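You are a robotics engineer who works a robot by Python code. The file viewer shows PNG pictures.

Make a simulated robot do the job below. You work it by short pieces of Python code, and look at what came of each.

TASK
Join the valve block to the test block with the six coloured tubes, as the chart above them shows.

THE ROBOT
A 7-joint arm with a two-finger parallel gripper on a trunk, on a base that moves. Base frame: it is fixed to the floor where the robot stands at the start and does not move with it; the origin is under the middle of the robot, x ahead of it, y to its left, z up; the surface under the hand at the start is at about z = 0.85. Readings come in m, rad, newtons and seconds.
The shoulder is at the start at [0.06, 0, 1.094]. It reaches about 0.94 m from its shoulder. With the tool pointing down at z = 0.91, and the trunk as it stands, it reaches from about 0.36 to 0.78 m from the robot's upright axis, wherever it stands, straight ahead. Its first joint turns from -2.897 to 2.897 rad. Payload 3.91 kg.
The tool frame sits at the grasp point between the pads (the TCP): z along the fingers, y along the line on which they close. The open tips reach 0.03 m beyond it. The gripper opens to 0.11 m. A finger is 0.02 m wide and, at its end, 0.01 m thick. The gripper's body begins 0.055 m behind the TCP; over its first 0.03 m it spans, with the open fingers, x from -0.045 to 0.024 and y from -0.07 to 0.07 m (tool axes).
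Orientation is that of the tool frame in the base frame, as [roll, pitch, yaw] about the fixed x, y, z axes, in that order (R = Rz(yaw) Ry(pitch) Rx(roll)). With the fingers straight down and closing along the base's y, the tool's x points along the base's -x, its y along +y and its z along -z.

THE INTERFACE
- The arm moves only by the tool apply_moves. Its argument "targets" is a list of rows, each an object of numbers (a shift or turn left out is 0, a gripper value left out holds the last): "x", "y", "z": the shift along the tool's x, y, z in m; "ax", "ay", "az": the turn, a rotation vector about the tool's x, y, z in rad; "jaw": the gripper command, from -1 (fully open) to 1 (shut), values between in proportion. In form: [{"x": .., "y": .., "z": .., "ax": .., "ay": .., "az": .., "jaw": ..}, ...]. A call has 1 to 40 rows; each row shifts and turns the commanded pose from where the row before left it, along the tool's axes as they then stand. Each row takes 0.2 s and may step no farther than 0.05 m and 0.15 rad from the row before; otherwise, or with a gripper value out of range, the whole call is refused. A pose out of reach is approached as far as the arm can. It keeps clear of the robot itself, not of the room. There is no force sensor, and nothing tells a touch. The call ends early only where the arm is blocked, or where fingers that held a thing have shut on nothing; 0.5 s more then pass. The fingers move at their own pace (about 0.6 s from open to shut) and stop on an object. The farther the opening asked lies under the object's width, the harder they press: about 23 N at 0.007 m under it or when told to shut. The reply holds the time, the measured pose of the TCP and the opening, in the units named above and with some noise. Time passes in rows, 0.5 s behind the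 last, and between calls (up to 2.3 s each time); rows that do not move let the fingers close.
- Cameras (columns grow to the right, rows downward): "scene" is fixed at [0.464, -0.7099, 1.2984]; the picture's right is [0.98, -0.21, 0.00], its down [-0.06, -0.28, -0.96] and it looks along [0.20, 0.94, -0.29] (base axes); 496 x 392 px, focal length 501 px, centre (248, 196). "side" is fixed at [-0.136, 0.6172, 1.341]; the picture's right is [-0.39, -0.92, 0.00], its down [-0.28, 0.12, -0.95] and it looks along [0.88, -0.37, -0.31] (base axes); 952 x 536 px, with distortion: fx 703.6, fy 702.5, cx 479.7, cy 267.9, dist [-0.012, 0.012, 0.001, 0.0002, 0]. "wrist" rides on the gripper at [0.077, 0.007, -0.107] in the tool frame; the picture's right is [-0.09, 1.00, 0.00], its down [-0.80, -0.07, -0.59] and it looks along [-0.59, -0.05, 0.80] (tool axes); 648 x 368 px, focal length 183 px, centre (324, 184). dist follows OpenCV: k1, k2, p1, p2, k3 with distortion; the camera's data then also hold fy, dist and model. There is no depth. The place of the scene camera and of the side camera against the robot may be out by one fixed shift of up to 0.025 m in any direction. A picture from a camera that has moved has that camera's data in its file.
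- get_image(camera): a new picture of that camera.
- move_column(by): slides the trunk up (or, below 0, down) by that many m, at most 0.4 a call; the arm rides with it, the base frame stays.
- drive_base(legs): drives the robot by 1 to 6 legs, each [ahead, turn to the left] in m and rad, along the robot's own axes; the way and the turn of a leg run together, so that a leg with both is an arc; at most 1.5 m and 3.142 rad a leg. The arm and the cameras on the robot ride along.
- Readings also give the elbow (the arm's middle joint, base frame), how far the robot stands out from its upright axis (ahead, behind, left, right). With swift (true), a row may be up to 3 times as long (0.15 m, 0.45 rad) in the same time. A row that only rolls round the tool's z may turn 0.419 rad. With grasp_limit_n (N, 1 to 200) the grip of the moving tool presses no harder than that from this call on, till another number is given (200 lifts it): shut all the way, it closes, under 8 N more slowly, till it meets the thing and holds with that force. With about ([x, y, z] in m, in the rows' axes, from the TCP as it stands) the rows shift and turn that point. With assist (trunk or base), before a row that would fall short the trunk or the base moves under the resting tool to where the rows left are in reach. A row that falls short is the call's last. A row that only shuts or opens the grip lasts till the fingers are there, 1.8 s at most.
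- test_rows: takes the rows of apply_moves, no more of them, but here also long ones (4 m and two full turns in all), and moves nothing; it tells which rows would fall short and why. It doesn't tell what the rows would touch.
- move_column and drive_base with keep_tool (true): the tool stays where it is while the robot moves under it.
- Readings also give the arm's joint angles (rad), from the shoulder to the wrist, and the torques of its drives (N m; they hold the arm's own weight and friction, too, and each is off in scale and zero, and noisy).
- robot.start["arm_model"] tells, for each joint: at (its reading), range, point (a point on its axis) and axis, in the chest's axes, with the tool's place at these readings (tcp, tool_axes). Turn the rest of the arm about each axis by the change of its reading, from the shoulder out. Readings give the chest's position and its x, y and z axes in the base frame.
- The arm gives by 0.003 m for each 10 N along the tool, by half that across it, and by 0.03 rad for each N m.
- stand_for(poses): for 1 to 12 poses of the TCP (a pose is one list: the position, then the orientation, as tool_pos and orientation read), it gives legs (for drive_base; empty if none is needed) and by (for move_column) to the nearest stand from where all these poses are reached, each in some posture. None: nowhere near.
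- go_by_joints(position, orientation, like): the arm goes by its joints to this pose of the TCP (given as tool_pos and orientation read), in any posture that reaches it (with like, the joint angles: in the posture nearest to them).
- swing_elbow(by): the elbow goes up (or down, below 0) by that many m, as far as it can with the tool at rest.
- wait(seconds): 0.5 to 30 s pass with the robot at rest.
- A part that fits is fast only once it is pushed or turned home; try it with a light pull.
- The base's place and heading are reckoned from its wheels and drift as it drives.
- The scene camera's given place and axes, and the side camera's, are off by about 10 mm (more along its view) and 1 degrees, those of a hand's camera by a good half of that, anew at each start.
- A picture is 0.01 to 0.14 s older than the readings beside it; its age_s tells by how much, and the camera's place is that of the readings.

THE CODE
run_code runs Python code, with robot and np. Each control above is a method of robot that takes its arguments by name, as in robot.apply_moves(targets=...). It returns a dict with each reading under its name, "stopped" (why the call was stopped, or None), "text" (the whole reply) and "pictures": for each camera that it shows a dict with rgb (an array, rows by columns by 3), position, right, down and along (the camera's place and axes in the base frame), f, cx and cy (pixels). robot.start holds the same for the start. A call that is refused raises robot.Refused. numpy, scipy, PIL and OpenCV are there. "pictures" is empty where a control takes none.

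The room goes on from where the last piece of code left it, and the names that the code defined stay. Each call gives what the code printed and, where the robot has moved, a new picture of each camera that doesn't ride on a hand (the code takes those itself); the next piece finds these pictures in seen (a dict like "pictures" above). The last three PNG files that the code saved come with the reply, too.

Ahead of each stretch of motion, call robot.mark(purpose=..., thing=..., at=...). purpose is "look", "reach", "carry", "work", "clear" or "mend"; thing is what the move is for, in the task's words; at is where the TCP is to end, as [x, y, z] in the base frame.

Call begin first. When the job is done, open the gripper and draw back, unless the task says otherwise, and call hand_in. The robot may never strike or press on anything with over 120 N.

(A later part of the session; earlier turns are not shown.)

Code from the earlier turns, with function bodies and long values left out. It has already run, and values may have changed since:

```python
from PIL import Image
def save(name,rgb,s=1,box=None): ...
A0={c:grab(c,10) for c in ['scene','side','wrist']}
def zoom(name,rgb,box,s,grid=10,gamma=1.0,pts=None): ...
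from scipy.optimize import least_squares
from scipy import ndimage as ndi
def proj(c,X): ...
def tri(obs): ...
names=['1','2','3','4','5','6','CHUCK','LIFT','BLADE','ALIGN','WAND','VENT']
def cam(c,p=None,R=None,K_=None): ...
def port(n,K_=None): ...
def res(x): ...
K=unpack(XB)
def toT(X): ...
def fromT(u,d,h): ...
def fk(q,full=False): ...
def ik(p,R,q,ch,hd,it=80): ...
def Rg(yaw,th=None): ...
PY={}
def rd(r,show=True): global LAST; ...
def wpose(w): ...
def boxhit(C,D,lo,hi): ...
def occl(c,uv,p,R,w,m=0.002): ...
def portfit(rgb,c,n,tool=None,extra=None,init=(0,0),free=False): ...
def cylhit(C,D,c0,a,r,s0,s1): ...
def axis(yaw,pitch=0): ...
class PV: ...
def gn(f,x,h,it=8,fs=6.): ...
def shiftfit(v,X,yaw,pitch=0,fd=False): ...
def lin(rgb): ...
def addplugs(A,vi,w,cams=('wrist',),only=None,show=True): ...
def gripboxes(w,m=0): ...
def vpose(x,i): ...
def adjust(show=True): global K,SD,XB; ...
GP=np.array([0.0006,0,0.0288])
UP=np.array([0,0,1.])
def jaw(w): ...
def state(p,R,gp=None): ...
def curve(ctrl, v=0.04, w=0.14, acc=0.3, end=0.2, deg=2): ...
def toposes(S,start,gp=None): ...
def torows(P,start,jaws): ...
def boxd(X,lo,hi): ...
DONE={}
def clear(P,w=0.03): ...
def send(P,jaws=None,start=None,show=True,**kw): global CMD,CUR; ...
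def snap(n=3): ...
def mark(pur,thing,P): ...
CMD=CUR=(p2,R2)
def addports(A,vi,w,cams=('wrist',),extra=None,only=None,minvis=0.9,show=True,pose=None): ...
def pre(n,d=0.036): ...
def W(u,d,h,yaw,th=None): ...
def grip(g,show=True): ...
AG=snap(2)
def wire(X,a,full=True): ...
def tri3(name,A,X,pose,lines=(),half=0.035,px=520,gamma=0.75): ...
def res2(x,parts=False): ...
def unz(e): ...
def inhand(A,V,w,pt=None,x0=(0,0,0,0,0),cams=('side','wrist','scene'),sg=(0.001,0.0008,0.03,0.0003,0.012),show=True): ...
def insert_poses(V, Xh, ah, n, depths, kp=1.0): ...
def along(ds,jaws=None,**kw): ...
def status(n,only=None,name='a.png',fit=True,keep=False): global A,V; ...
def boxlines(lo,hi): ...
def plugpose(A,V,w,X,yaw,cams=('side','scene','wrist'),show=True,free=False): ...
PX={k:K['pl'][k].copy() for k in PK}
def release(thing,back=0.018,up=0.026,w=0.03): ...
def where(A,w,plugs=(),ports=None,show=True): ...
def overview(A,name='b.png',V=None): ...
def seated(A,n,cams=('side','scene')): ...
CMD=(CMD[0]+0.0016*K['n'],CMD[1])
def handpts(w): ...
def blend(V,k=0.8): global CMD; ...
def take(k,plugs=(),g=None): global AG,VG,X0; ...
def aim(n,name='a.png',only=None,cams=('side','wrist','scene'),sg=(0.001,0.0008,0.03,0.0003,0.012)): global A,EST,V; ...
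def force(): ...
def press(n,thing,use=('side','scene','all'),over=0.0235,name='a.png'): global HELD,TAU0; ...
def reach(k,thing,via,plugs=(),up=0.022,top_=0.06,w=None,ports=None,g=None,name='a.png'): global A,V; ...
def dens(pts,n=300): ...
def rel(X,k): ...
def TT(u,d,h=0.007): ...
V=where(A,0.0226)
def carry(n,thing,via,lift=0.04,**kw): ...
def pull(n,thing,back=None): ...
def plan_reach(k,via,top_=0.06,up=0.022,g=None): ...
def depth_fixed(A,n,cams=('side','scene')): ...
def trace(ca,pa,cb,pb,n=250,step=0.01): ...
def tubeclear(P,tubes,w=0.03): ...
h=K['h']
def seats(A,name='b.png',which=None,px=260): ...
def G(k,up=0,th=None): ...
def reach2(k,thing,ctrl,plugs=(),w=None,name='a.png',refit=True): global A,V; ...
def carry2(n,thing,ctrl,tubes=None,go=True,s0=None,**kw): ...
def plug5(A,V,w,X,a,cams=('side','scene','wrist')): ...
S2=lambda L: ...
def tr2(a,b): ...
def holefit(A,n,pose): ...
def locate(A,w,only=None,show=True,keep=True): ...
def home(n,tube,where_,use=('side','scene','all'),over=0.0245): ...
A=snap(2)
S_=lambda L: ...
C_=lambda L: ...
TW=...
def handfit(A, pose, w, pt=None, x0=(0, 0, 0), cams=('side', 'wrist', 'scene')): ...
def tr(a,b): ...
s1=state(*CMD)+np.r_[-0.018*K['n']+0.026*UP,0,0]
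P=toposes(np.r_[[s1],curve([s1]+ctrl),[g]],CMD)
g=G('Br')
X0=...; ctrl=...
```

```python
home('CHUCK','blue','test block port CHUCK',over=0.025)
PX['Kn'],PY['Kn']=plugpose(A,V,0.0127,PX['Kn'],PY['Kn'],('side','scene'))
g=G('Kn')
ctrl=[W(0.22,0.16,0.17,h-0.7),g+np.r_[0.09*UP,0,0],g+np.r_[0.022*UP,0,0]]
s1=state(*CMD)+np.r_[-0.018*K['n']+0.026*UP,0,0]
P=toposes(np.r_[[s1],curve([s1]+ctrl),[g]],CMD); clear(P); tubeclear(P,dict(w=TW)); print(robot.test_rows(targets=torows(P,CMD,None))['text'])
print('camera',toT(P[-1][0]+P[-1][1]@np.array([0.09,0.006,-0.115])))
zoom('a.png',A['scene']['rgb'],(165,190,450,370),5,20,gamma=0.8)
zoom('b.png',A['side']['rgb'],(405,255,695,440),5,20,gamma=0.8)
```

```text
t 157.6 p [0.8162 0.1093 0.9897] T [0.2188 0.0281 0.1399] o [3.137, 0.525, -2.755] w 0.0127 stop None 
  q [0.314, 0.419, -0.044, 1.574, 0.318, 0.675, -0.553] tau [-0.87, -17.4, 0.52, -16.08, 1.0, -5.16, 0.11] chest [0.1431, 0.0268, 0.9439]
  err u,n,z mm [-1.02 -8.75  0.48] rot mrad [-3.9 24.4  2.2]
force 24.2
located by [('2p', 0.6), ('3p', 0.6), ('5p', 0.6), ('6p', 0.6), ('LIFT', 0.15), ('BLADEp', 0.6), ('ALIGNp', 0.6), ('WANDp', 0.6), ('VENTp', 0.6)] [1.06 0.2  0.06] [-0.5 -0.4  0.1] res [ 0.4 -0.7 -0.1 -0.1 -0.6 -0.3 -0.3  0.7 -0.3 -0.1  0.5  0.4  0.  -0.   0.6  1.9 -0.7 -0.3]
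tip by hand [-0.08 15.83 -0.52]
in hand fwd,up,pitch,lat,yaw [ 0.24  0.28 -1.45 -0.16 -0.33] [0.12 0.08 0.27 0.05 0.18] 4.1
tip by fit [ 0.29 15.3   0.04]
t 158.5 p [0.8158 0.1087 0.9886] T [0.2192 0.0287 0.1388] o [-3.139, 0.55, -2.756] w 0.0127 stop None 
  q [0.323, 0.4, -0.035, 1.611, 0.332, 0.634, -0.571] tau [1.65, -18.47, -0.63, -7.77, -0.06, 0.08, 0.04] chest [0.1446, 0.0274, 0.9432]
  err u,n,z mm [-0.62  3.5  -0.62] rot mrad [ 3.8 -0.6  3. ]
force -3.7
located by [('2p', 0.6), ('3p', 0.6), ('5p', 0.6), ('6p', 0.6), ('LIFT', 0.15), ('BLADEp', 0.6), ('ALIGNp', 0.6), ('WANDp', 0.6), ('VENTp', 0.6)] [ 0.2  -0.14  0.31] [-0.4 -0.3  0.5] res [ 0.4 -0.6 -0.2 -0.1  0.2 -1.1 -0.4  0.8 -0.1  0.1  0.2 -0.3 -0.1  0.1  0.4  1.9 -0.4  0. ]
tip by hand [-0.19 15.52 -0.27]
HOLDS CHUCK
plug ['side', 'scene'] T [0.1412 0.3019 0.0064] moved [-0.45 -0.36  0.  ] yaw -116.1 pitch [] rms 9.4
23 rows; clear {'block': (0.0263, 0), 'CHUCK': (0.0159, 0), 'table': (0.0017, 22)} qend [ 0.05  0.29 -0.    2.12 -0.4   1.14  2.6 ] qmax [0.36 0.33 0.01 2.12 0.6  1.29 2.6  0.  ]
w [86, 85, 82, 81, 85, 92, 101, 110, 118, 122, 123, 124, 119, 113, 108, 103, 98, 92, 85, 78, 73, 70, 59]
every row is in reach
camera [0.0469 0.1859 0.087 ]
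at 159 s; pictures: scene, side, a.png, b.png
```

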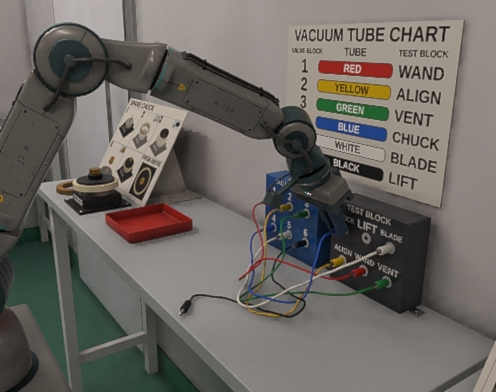

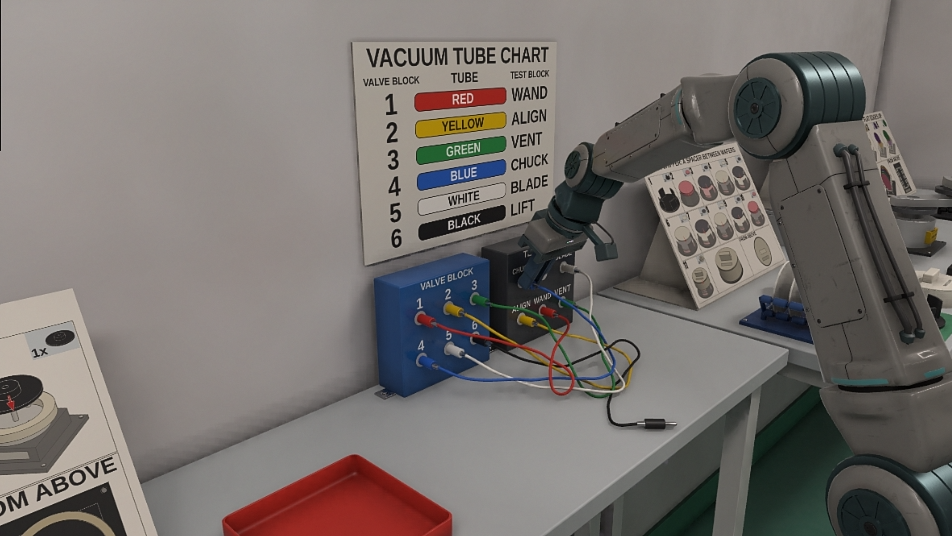

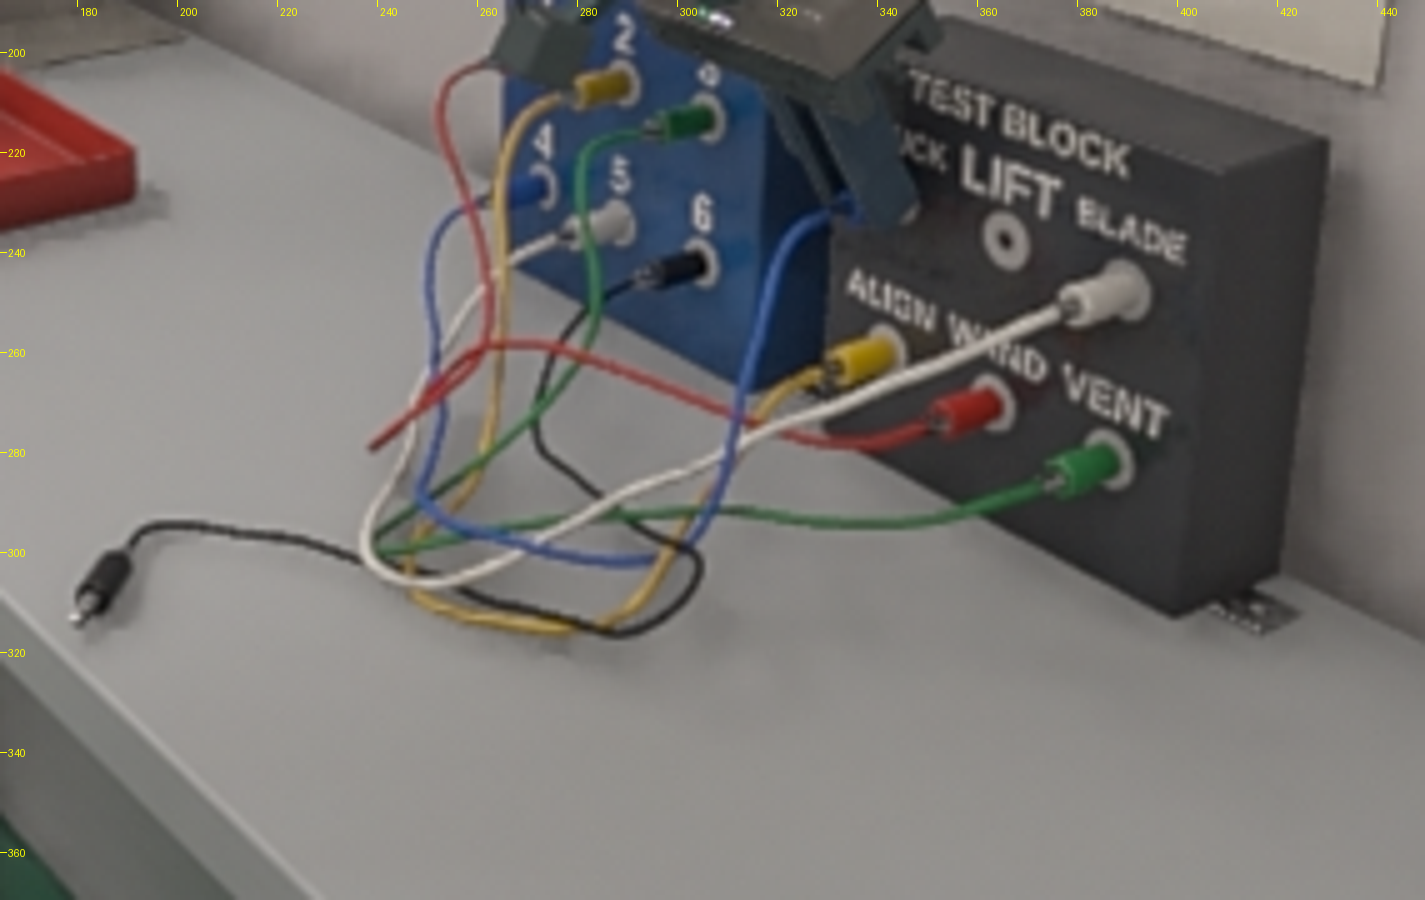

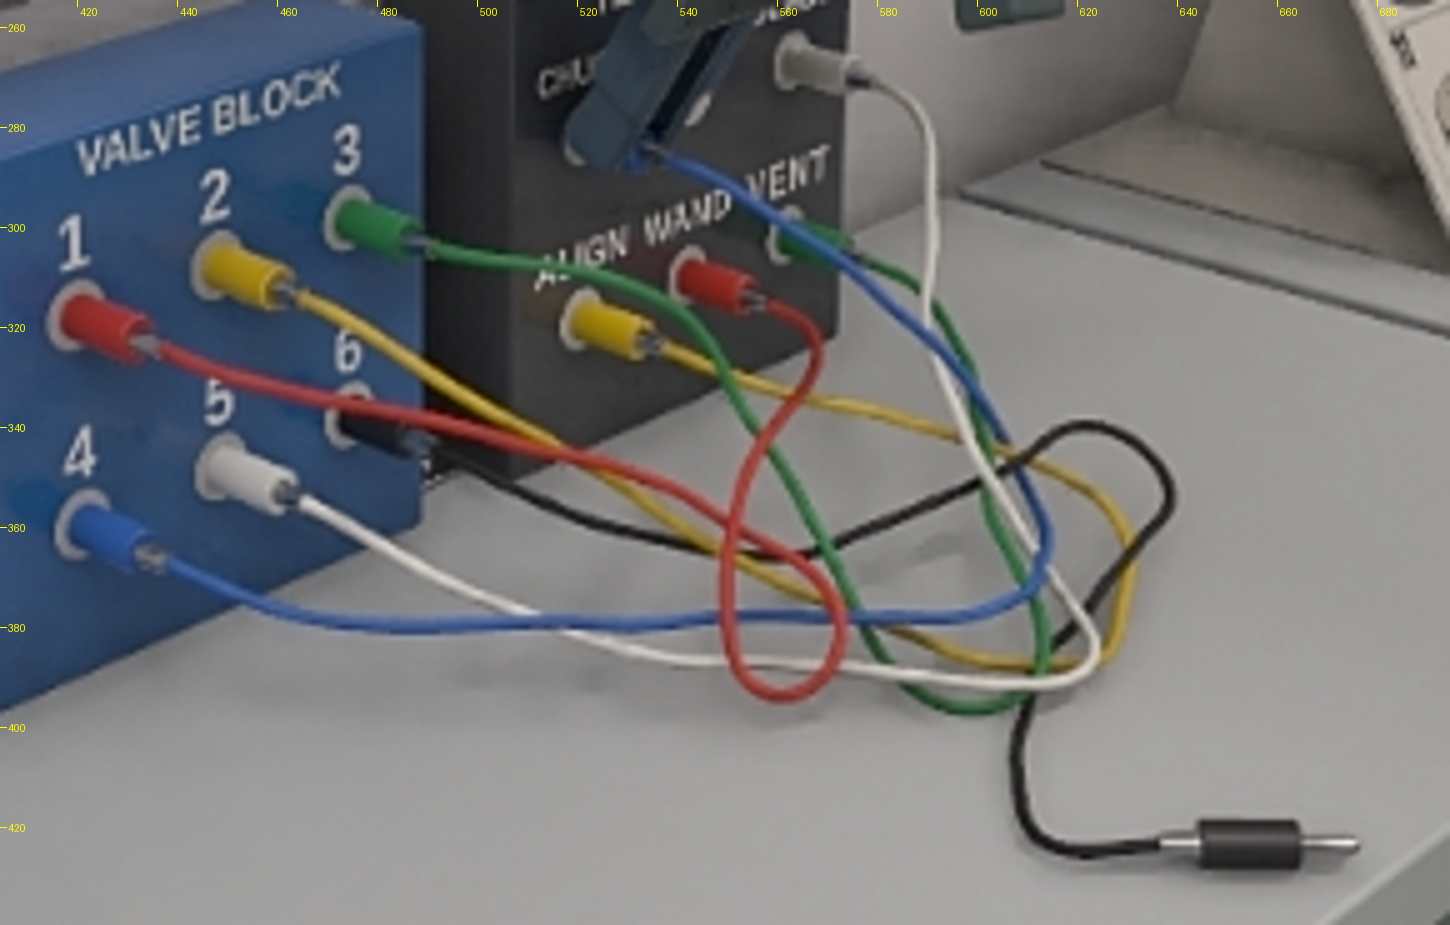

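```python
A=snap(5); depth_fixed(A,'CHUCK')
x,Vh,Xh,a=handfit(A,V,0.0127,'CHUCK',(0.0008,0,-0.02)); print('tip-port',unz(Xh+0.029*a-port('CHUCK')))
tri3('a.png',A,port('CHUCK')-0.013*K['n'],V,wire(port('CHUCK')-0.013*K['n'],K['n'])[:2],gamma=0.55,half=0.03,px=450)
```

```text
depth by fixed cameras [12.99 17.12]
handfit plug [ 0.38  0.27 -1.81] hand shift [ 0.51  0.45 -0.4 ] 4.1
tip-port [ 0.36 15.56 -0.32]
at 159 s; pictures: a.png
```

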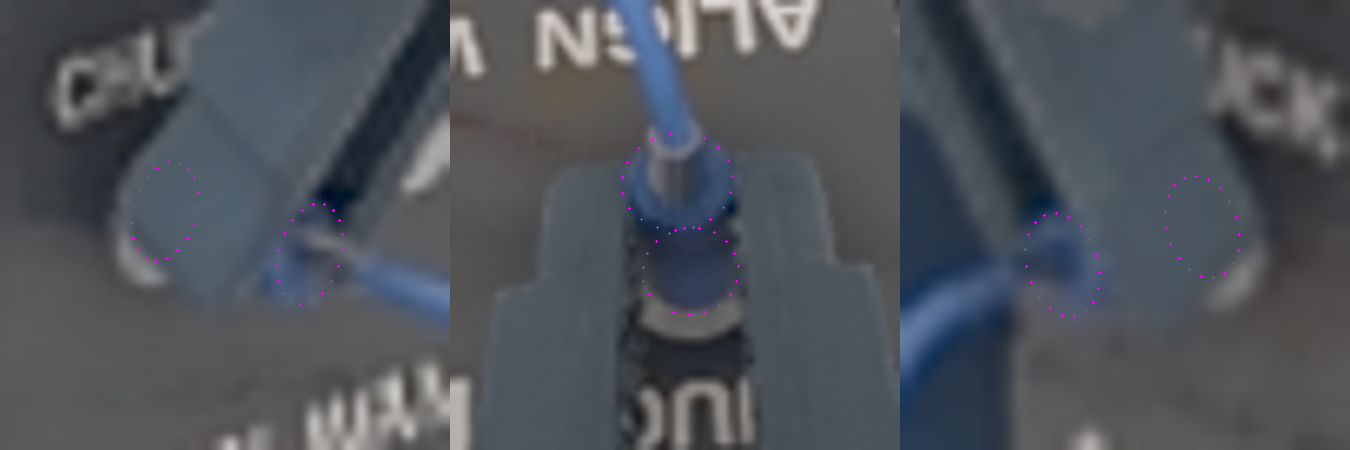

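```python
release('blue tube, plug in CHUCK')
ARel=snap(3); PRel=CUR
reach2('Kn','black tube, second plug',ctrl)
for n in ['CHUCK','WAND','BLADE','VENT','ALIGN']: seated(A,n)
```

```text
err u,n,z mm [-1.81  0.34  1.58] rot mrad [ 2.8 -2.6  3.6]
21 rows; clear {'block': (0.0324, 0), 'CHUCK': (0.0196, 0), 'table': (0.0237, 20)} qend [ 0.05  0.25 -0.    2.1  -0.39  1.2   2.57] qmax [0.36 0.31 0.01 2.1  0.6  1.29 2.57 0.  ]
t 164.7 p [0.5394 0.0891 0.9053] T [0.1316 0.2915 0.0555] o [3.139, 0.526, 1.114] w 0.0304 stop None 
  q [-0.22, 0.262, -0.311, 2.101, -0.326, 1.178, 2.503] tau [-0.23, -12.61, -0.72, -6.66, -0.34, 0.45, -0.02] chest [0.1446, 0.0277, 0.9439]
  err u,n,z mm [-0.35 -0.06  1.06] rot mrad [-2.2 -2.4  0.6]
located by ['Kn'] [-0.15  0.53 -0.77] [ 0.2 -0.2  0. ] res [ 0.1 -0.7] V-CMD [-0.5   0.47  0.29]
off [-0.42  0.48  0.32]
plug ['side', 'scene', 'wrist'] T [0.1412 0.3019 0.0062] moved [ 0.07 -0.04 -0.18] yaw -115.8 pitch [-0.2] rms 10.0
plug ['side', 'scene', 'wrist'] T [0.1412 0.3019 0.0064] moved [ 0.02 -0.    0.  ] yaw -116.0 pitch [] rms 9.9
seat CHUCK blue [('side', [-0.1, -0.6]), ('scene', [-0.9, -0.3])]
seat WAND red [('side', [-0.3, -0.7]), ('scene', [-0.8, -0.2])]
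seat BLADE white [('scene', [0.4, 0.0])]
seat VENT green [('scene', [-0.5, -0.6])]
seat ALIGN Y [('side', [-0.1, -0.4]), ('scene', [0.6, -0.2])]
at 165 s; pictures: scene, side, a.png
```

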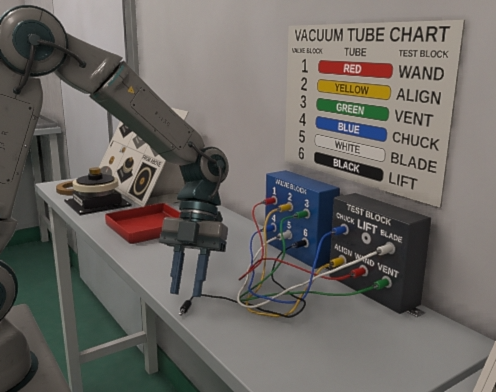

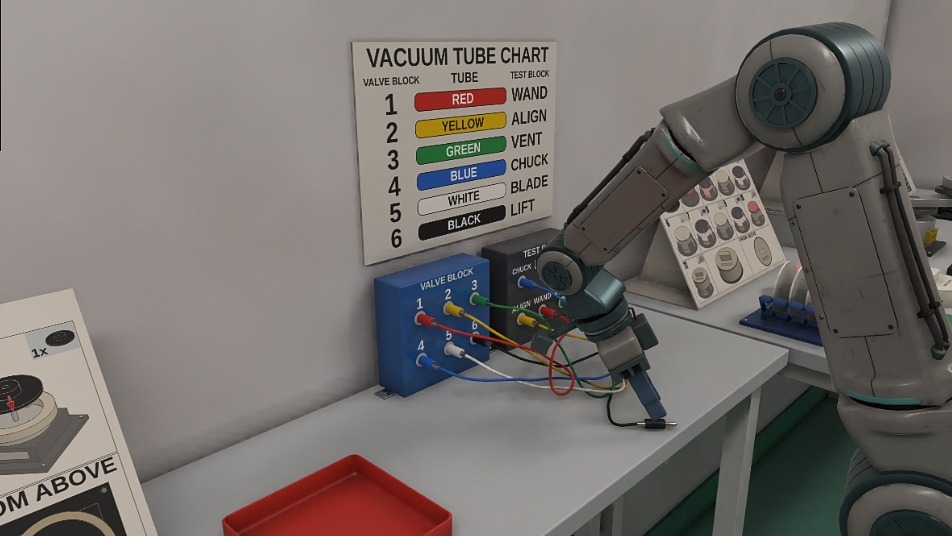

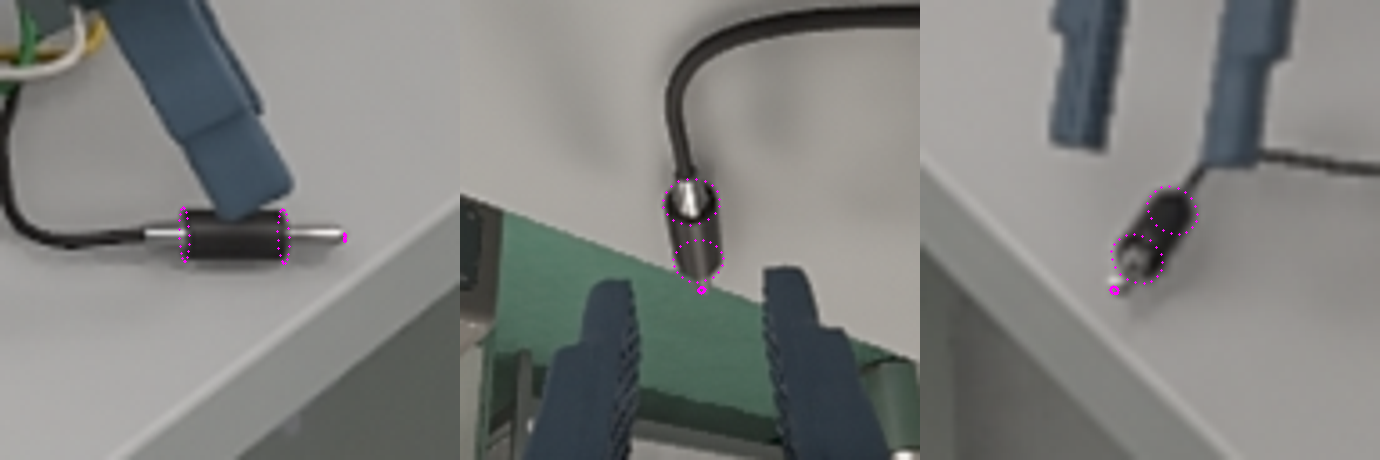

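```python
if take('Kn') and LAST['width']<0.0133:
    x,_,_,_=handfit(AG,VG,LAST['width'],x0=(X0[0]*0.4,-0.0007,0)); X0=(float(x[0]),float(x[1]),0.,0,0)
    s0=state(*CMD)
    ctrl=[W(0.145,0.303,0.04,s0[3]),W(0.29,0.29,0.045,h-1.5),W(0.335,0.19,0.11,h-0.4),W(0.28,0.085,0.135,h+0.05)]
    carry2('LIFT','black tube, second plug to test block port LIFT',ctrl,dict(w=TW),v=0.035); aim('LIFT')
    x,Vh,Xh,a=handfit(A,V,0.0125,'LIFT',X0[:3]); print('tip-port',unz(Xh+0.029*a-port('LIFT'))); EST['hand']=(Xh,a)
    zoom('b.png',A['wrist']['rgb'],(180,60,648,230),3.8,40,gamma=0.75)
```

```text
t 166.2 p [0.5408 0.0884 0.8835] T [0.1328 0.2905 0.0337] o [3.142, 0.519, 1.115] w 0.0126 stop None 
  q [-0.211, 0.302, -0.311, 2.124, -0.319, 1.112, 2.506] tau [0.26, -13.02, -1.04, -5.89, -0.29, 0.43, 0.04] chest [0.1446, 0.0278, 0.9439]
  err u,n,z mm [0.83 0.99 1.26] rot mrad [1.2 4.6 1.4]
located by [] [0. 0. 0.] [0. 0. 0.] res [] V-CMD [0.83 0.99 1.26]
grasp offset [ 0.3045 -2.0195  0.2635]
handfit plug [-0.83 -1.09 -3.03] hand shift [ 0.74 -0.64 -1.46] 8.5
23 rows; clear {'table': (0.0115, 0), 'BLADE': (0.0292, 20), 'CHUCK': (0.031, 22), 'block': (0.0258, 22)} qend [ 0.46  0.42 -0.    1.57  0.36  0.71 -0.69] qmax [0.61 0.42 0.01 2.24 0.75 1.17 2.57 0.  ]
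w [68, 72, 69, 70, 71, 74, 78, 83, 87, 91, 95, 99, 99, 92, 84, 74, 62, 51, 41, 28, 29, 34, 35]
t 171.2 p [0.8185 0.0491 0.9915] T [0.2753 0.0489 0.1417] o [3.141, 0.523, -2.748] w 0.0126 stop None 
  q [0.424, 0.421, -0.052, 1.566, 0.387, 0.719, -0.71] tau [-0.44, -17.76, 0.09, -8.75, 0.27, -0.71, 0.06] chest [0.1446, 0.0277, 0.9439]
  err u,n,z mm [0.36 0.1  1.37] rot mrad [-1.2  0.6 -1.1]
located by [('3p', 0.6), ('6p', 0.6), ('CHUCKp', 0.6), ('LIFT*', 0.15), ('BLADEp', 0.6), ('ALIGNp', 0.6), ('WANDp', 0.6), ('VENTp', 0.6)] [-0.11 -0.03 -0.89] [-0. -0. -0.] res [ 0.1 -0.1  0.2  0.  -0.5  1.1  0.4 -1.2 -0.  -0.2 -0.   1.2 -0.1  1.1 -2.1  0.6]
V-CMD [0.25 0.07 0.48]
in hand fwd,up,pitch,lat,yaw [-1.13 -1.89  0.69  0.1   0.21] [0.56 0.23 0.82 0.25 0.59] 7.8
    ('side',) tip-port [-0.03 -7.25 -0.29] pitch 0.7
in hand fwd,up,pitch,lat,yaw [-1.34 -0.7  -1.11  0.    0.07] [0.35 0.21 0.41 0.05 0.25] 11.6
    ('wrist',) tip-port [ 0.14 -7.46 -0.02] pitch -1.1
in hand fwd,up,pitch,lat,yaw [-0.59 -1.02  0.86  0.04 -0.2 ] [0.34 0.2  0.44 0.18 0.38] 4.2
    ('scene',) tip-port [ 0.24 -6.71  0.66] pitch 0.8
in hand fwd,up,pitch,lat,yaw [-1.19 -0.66 -1.07 -0.09  1.17] [0.17 0.1  0.24 0.04 0.16] 9.8
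    ('side', 'wrist', 'scene') tip-port [-0.33 -7.32  0.04] pitch -1.1
handfit plug [-0.62 -0.7  -0.54] hand shift [-0.22 -0.31 -0.5 ] 6.6
tip-port [-0.04 -7.05 -0.23]
at 171 s; pictures: scene, side, a.png, b.png
```

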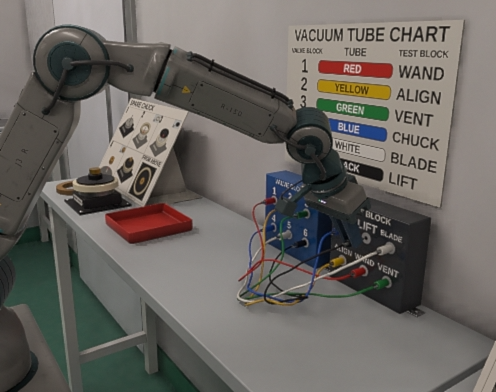

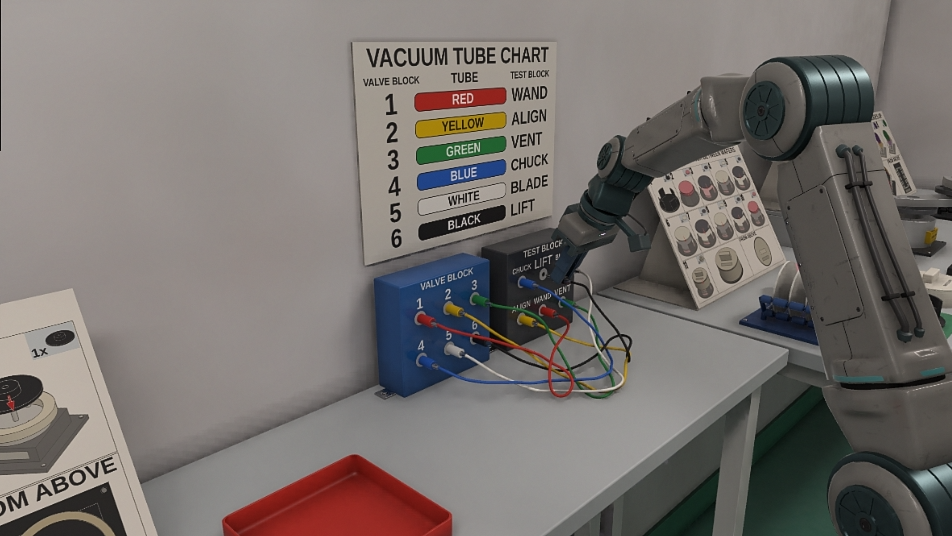

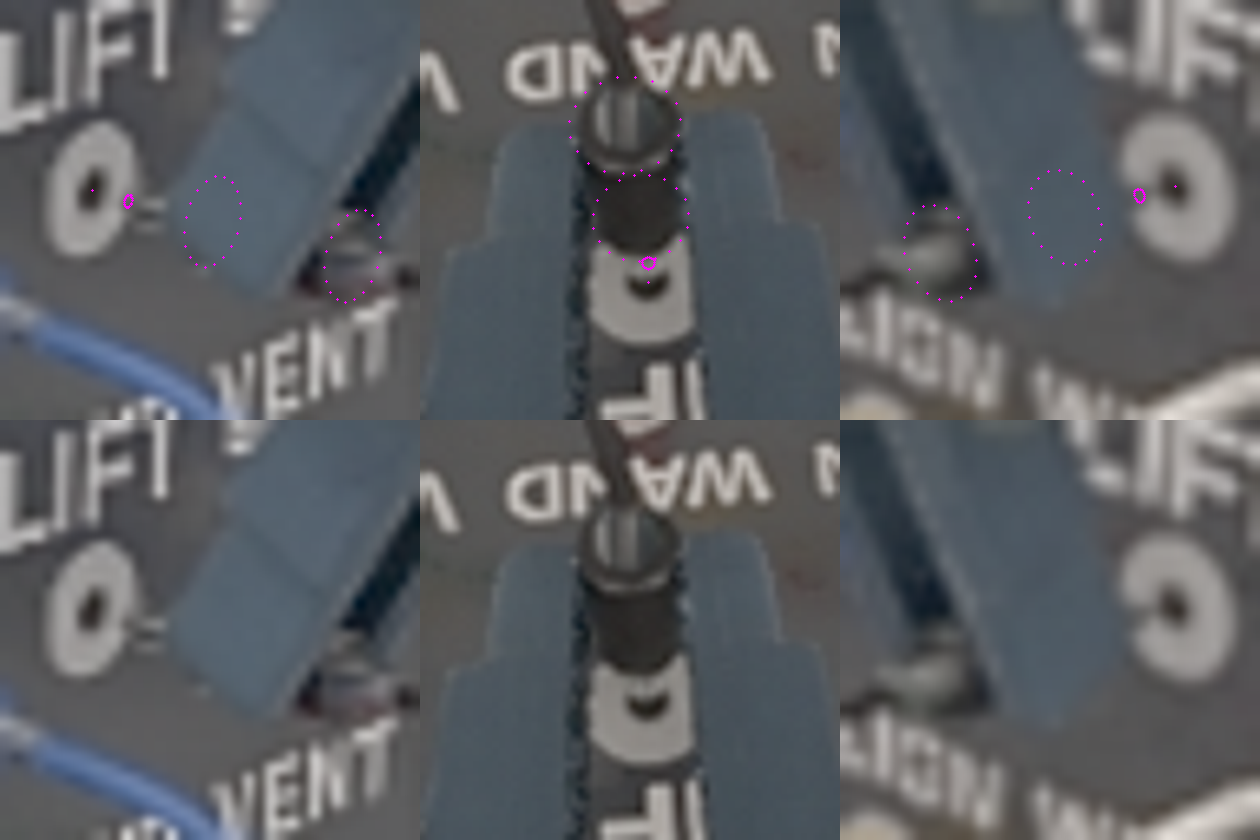

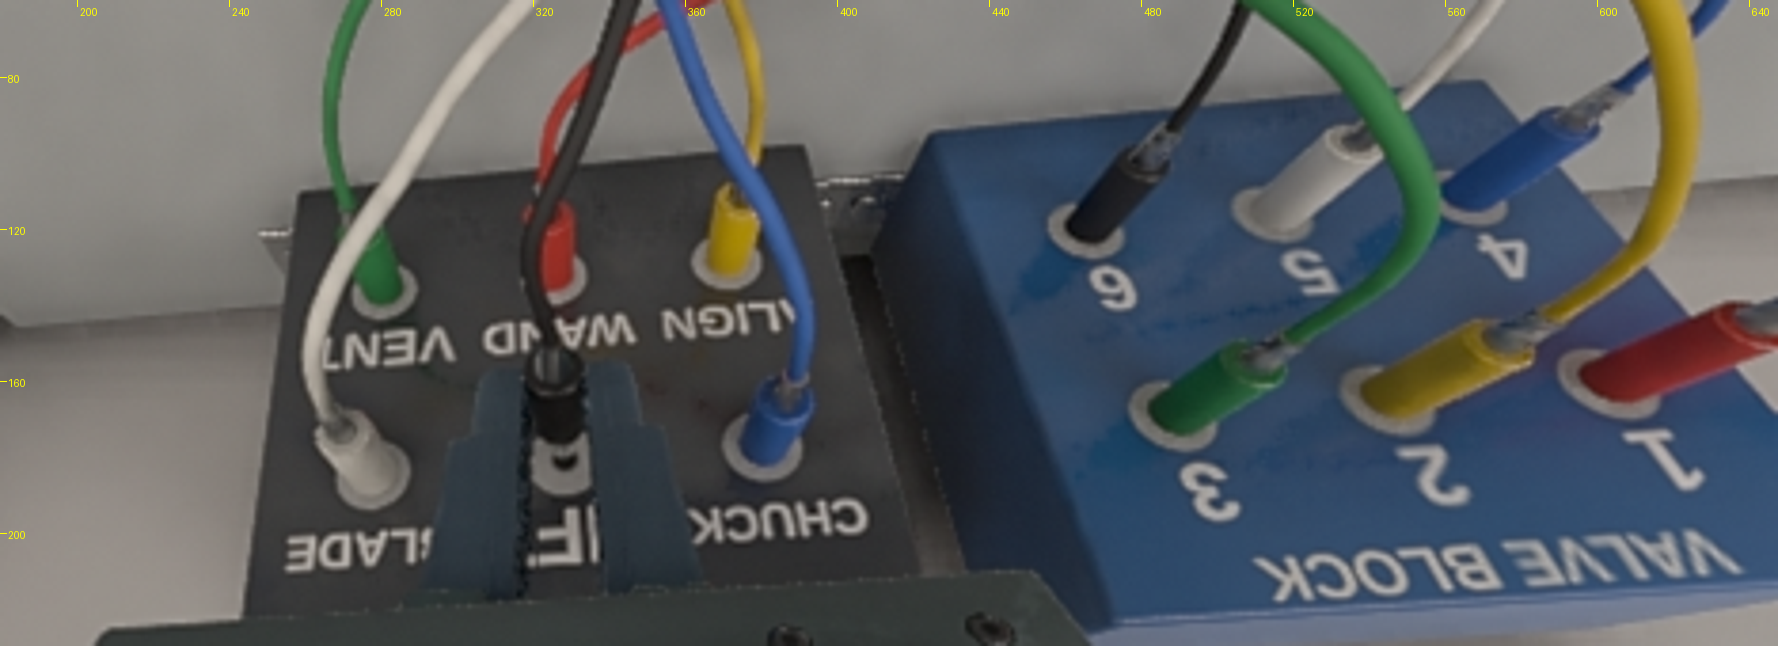

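```python
home('LIFT','black','test block port LIFT',use=('side','scene','wrist','hand'),over=0.025)
A=snap(4)
x,Vh,Xh,a=handfit(A,V,0.0126,'LIFT',(-0.0008,-0.0008,0)); print('tip-port',unz(Xh+0.029*a-port('LIFT')))
tri3('a.png',A,port('LIFT')-0.013*K['n'],V,wire(port('LIFT')-0.013*K['n'],K['n'])[:2],gamma=0.55,half=0.03,px=450)
```

```text
t 173.3 p [0.8409 0.0604 0.9918] T [0.2734 0.0239 0.142 ] o [3.133, 0.501, -2.756] w 0.0126 stop None 
  q [0.391, 0.49, -0.068, 1.45, 0.356, 0.778, -0.648] tau [-2.65, -18.98, 1.97, -15.69, 1.6, -5.15, 0.17] chest [0.1423, 0.0265, 0.9437]
  err u,n,z mm [-1.62 -7.03  1.26] rot mrad [-5.  23.   5.5]
force 23.6
located by [('3p', 0.6), ('6p', 0.6), ('CHUCKp', 0.6), ('BLADEp', 0.6), ('ALIGNp', 0.6), ('WANDp', 0.6), ('VENTp', 0.6)] [ 1.39 -0.98 -0.87] [-0.2 -0.   0.3] res [ 0.5 -1.1 -0.2 -0.3 -1.1  0.7 -1.2 -0.1 -0.2 -0.9 -0.1  7.7  2.  -1.5]
tip by hand [-0.33 16.36 -0.57]
in hand fwd,up,pitch,lat,yaw [-0.67 -0.9  -0.85 -0.31 -0.09] [0.18 0.1  0.31 0.05 0.18] 6.8
tip by fit [ 0.12 16.68 -0.69]
t 174.1 p [0.8393 0.0581 0.9899] T [0.2749 0.0263 0.1401] o [-3.139, 0.529, -2.755] w 0.0125 stop None 
  q [0.401, 0.464, -0.058, 1.499, 0.374, 0.724, -0.67] tau [1.06, -18.94, -0.25, -6.34, -0.08, 0.98, 0.0] chest [0.1457, 0.0285, 0.9441]
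  err u,n,z mm [-0.1   3.19 -0.64] rot mrad [ 5.7 -4.9  4.4]
force -8.9
located by [('3p', 0.6), ('6p', 0.6), ('CHUCKp', 0.6), ('BLADEp', 0.6), ('ALIGNp', 0.6), ('WANDp', 0.6), ('VENTp', 0.6)] [-0.37 -0.5   0.  ] [ 0.2  0.1 -0.1] res [ 0.6 -0.4 -0.2  0.8 -0.1  0.  -0.2  0.4 -0.1  0.8  0.4 -3.8  0.1 -0.3]
tip by hand [-0.13 15.24 -0.43]
handfit plug [-4.39  0.83 -0.83] hand shift [-0.48 -0.61 -0.31] 8.6
tip-port [-0.53 11.22  0.87]
at 174 s; pictures: scene, side, a.png
```

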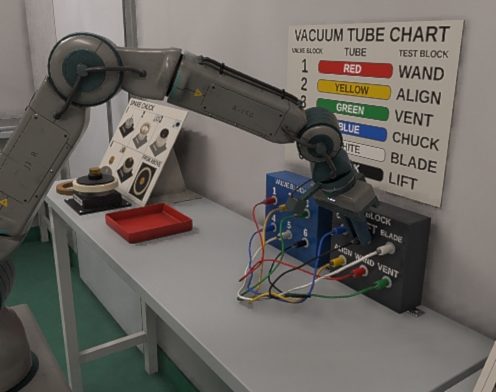

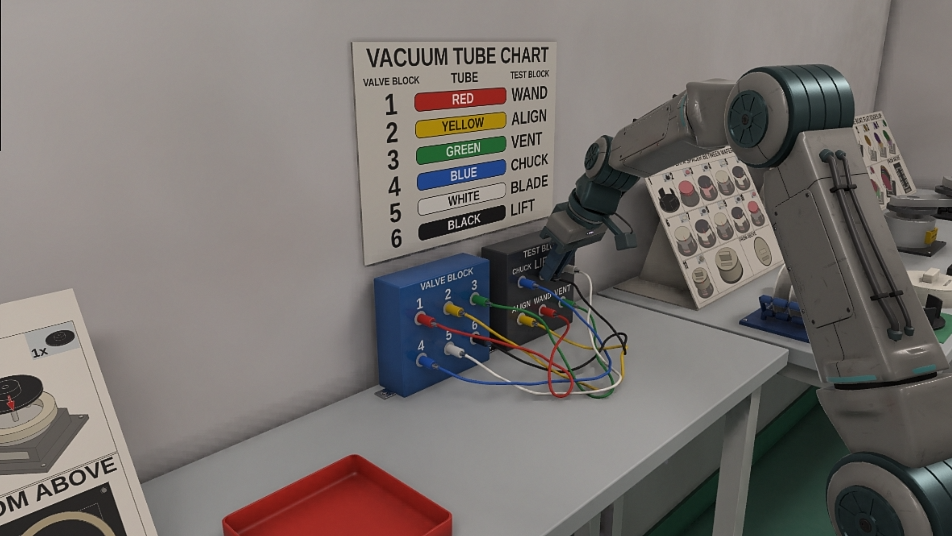

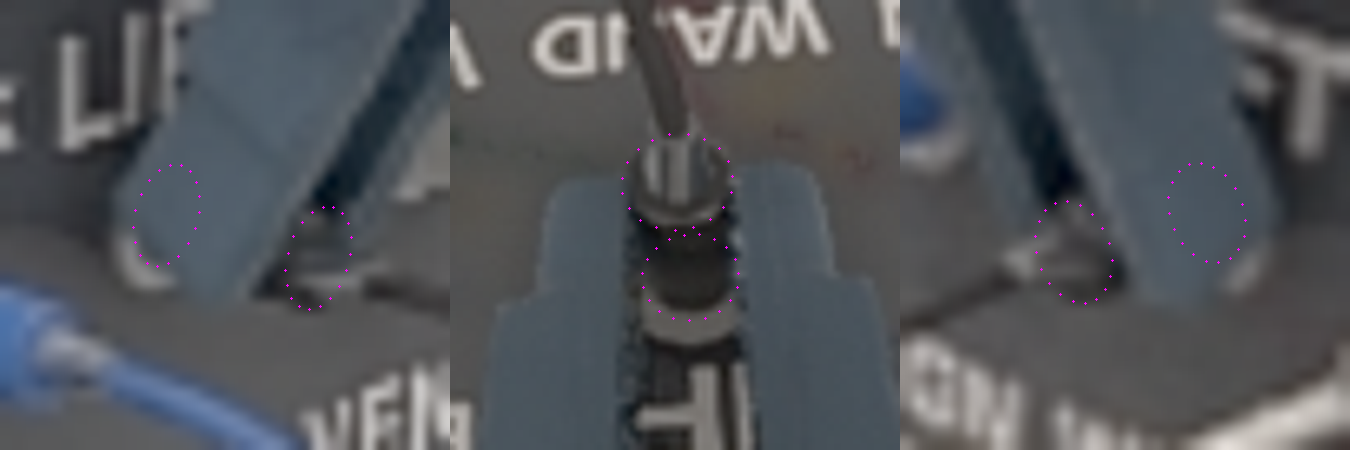

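```python
out=Image.new('RGB',(1500,960))
for i,(c,v) in enumerate(zip(['side','wrist','scene'],inhand.vs)):
    x0,y0,x1,y1=v.box; L=lin(A[c]['rgb']).astype(np.float32); now=L[y0:y1,x0:x1]; sc=np.median(v.I/(now+0.1))
    for j,im in enumerate([v.I,now*sc]):
        out.paste(Image.fromarray((np.clip(im/120,0,1)**0.4*255).astype(np.uint8)).resize((im.shape[1]*9,im.shape[0]*9),Image.BICUBIC),(i*500,j*480))
    if c!='wrist':
        Xr=port('LIFT')-0.026*K['n']; uv=proj(K[c],Xr); m=np.linalg.norm(v.uv-uv,axis=-1)<7
        def f(x):
            d=proj(K[c],Xr+1e-3*(x[0]*K['n']+x[1]*UP))-uv
            im=np.stack([ndi.map_coordinates(L[...,k],[v.uv[...,1]+d[1],v.uv[...,0]+d[0]],order=3) for k in range(3)],-1)
            return (np.sqrt(np.abs(im*sc*x[2]))-np.sqrt(v.I))[m].ravel()
        s=least_squares(f,[0.1,0.1,1],diff_step=0.05); print(c,'plug rear moved (n,z) mm',s.x[:2].round(2))
out.save('a.png')
```

```text
side plug rear moved (n,z) mm [ 0.03 -0.91]
scene plug rear moved (n,z) mm [-0.98 -1.24]
at 174 s; pictures: a.png
```

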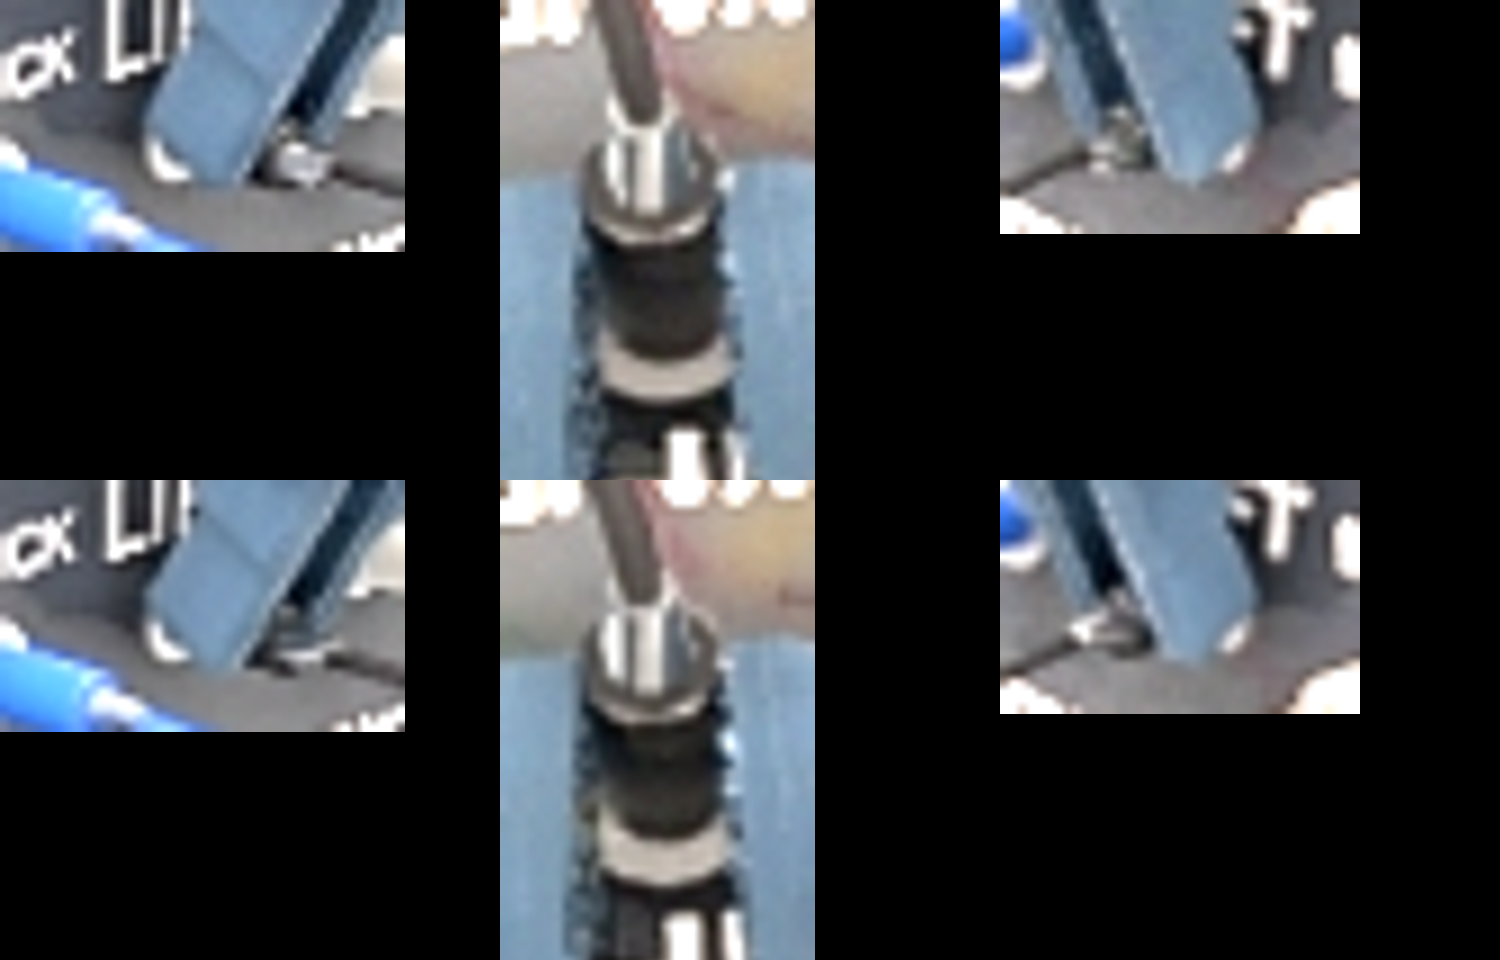

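```python
DONE['LIFT']='black'
s0=state(*CMD); s1=s0+np.r_[-0.02*K['n']+0.04*UP,0,0]
P=toposes(curve([s0,s1,W(0.20,0.13,0.23,h)],acc=0.2),CMD); clear(P,0.03)
J=[jaw(0.03)]+[jaw(0.03) if toT(p+R@GP)[2]<0.16 else -1.0 for p,R in P]
mark('clear','black tube, plug in LIFT',P[-1]); send([CMD]+P,J)
A=snap(6); V=CUR
for n in names: seated(A,n)
o=Image.new('RGB',(1560,1040))
for i,w_ in enumerate([names[:6],names[6:]]):
    seats(A,'tmp.bmp',w_); o.paste(Image.open('tmp.bmp'),(0,520*i))
o.save('a.png')
uv=proj(cam('wrist',*V),np.array([port(n) for n in names])); print(uv.min(0),uv.max(0))
zoom('b.png',A['wrist']['rgb'],(int(uv[:,0].min())-35,max(0,int(uv[:,1].min())-60),int(uv[:,0].max())+35,int(uv[:,1].max())+45),5.5,0,gamma=0.8)
d=np.abs(A['side']['rgb']/A['side']['rgb'][100:250,20:300].mean()-A0['side']['rgb']/A0['side']['rgb'][100:250,20:300].mean())*300
save('c.png',np.clip(d,0,255))
```

```text
9 rows; clear {'block': (0.0094, 0), 'BLADE': (0.0233, 0), 'CHUCK': (0.021, 1), 'LIFT': (0.0076, 1)} qend [ 0.41  0.05  0.    1.74  0.26  0.88 -0.53] qmax [0.45 0.45 0.01 1.74 0.34 0.88 0.66 0.  ]
t 176.8 p [0.7034 0.0826 1.1053] T [0.2003 0.1425 0.2555] o [3.138, 0.526, -2.761] w 0.1095 stop None 
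  q [0.337, 0.049, -0.068, 1.74, 0.267, 0.878, -0.522] tau [-0.11, -10.86, -0.1, -8.84, 0.18, -0.55, -0.01] chest [0.1445, 0.0286, 0.9445]
  err u,n,z mm [0.34 1.39 0.25] rot mrad [ 2.3 -2.4 10.2]
seat 1 red [('side', [-0.5, -0.2]), ('scene', [-0.9, -0.2])]
seat 2 yellow [('side', [-1.5, -0.6]), ('scene', [-0.1, -0.1])]
seat 3 green [('side', [-0.1, -0.5]), ('scene', [-0.3, -0.8])]
seat 4 blue [('side', [-1.3, -0.5]), ('scene', [-1.5, -0.1])]
seat 5 W [('side', [0.3, -0.4]), ('scene', [0.1, 0.0])]
seat 6 K [('side', [-0.9, -1.0]), ('scene', [-0.8, -0.4])]
seat CHUCK blue [('side', [-0.2, -0.6]), ('scene', [-0.8, -0.3])]
seat LIFT black [('side', [-0.1, -0.7]), ('scene', [-0.8, -1.0])]
seat BLADE white [('side', [-0.9, -0.7]), ('scene', [0.8, -0.1])]
seat ALIGN Y [('side', [0.1, -0.3]), ('scene', [0.2, -0.2])]
seat WAND red [('side', [-0.1, -0.5]), ('scene', [-0.6, -0.4])]
seat VENT green [('side', [0.6, -0.3]), ('scene', [-0.4, -0.4])]
[257.2728 105.6471] [443.3275 150.6651]
at 177 s; pictures: scene, side, a.png, b.png, c.png
```

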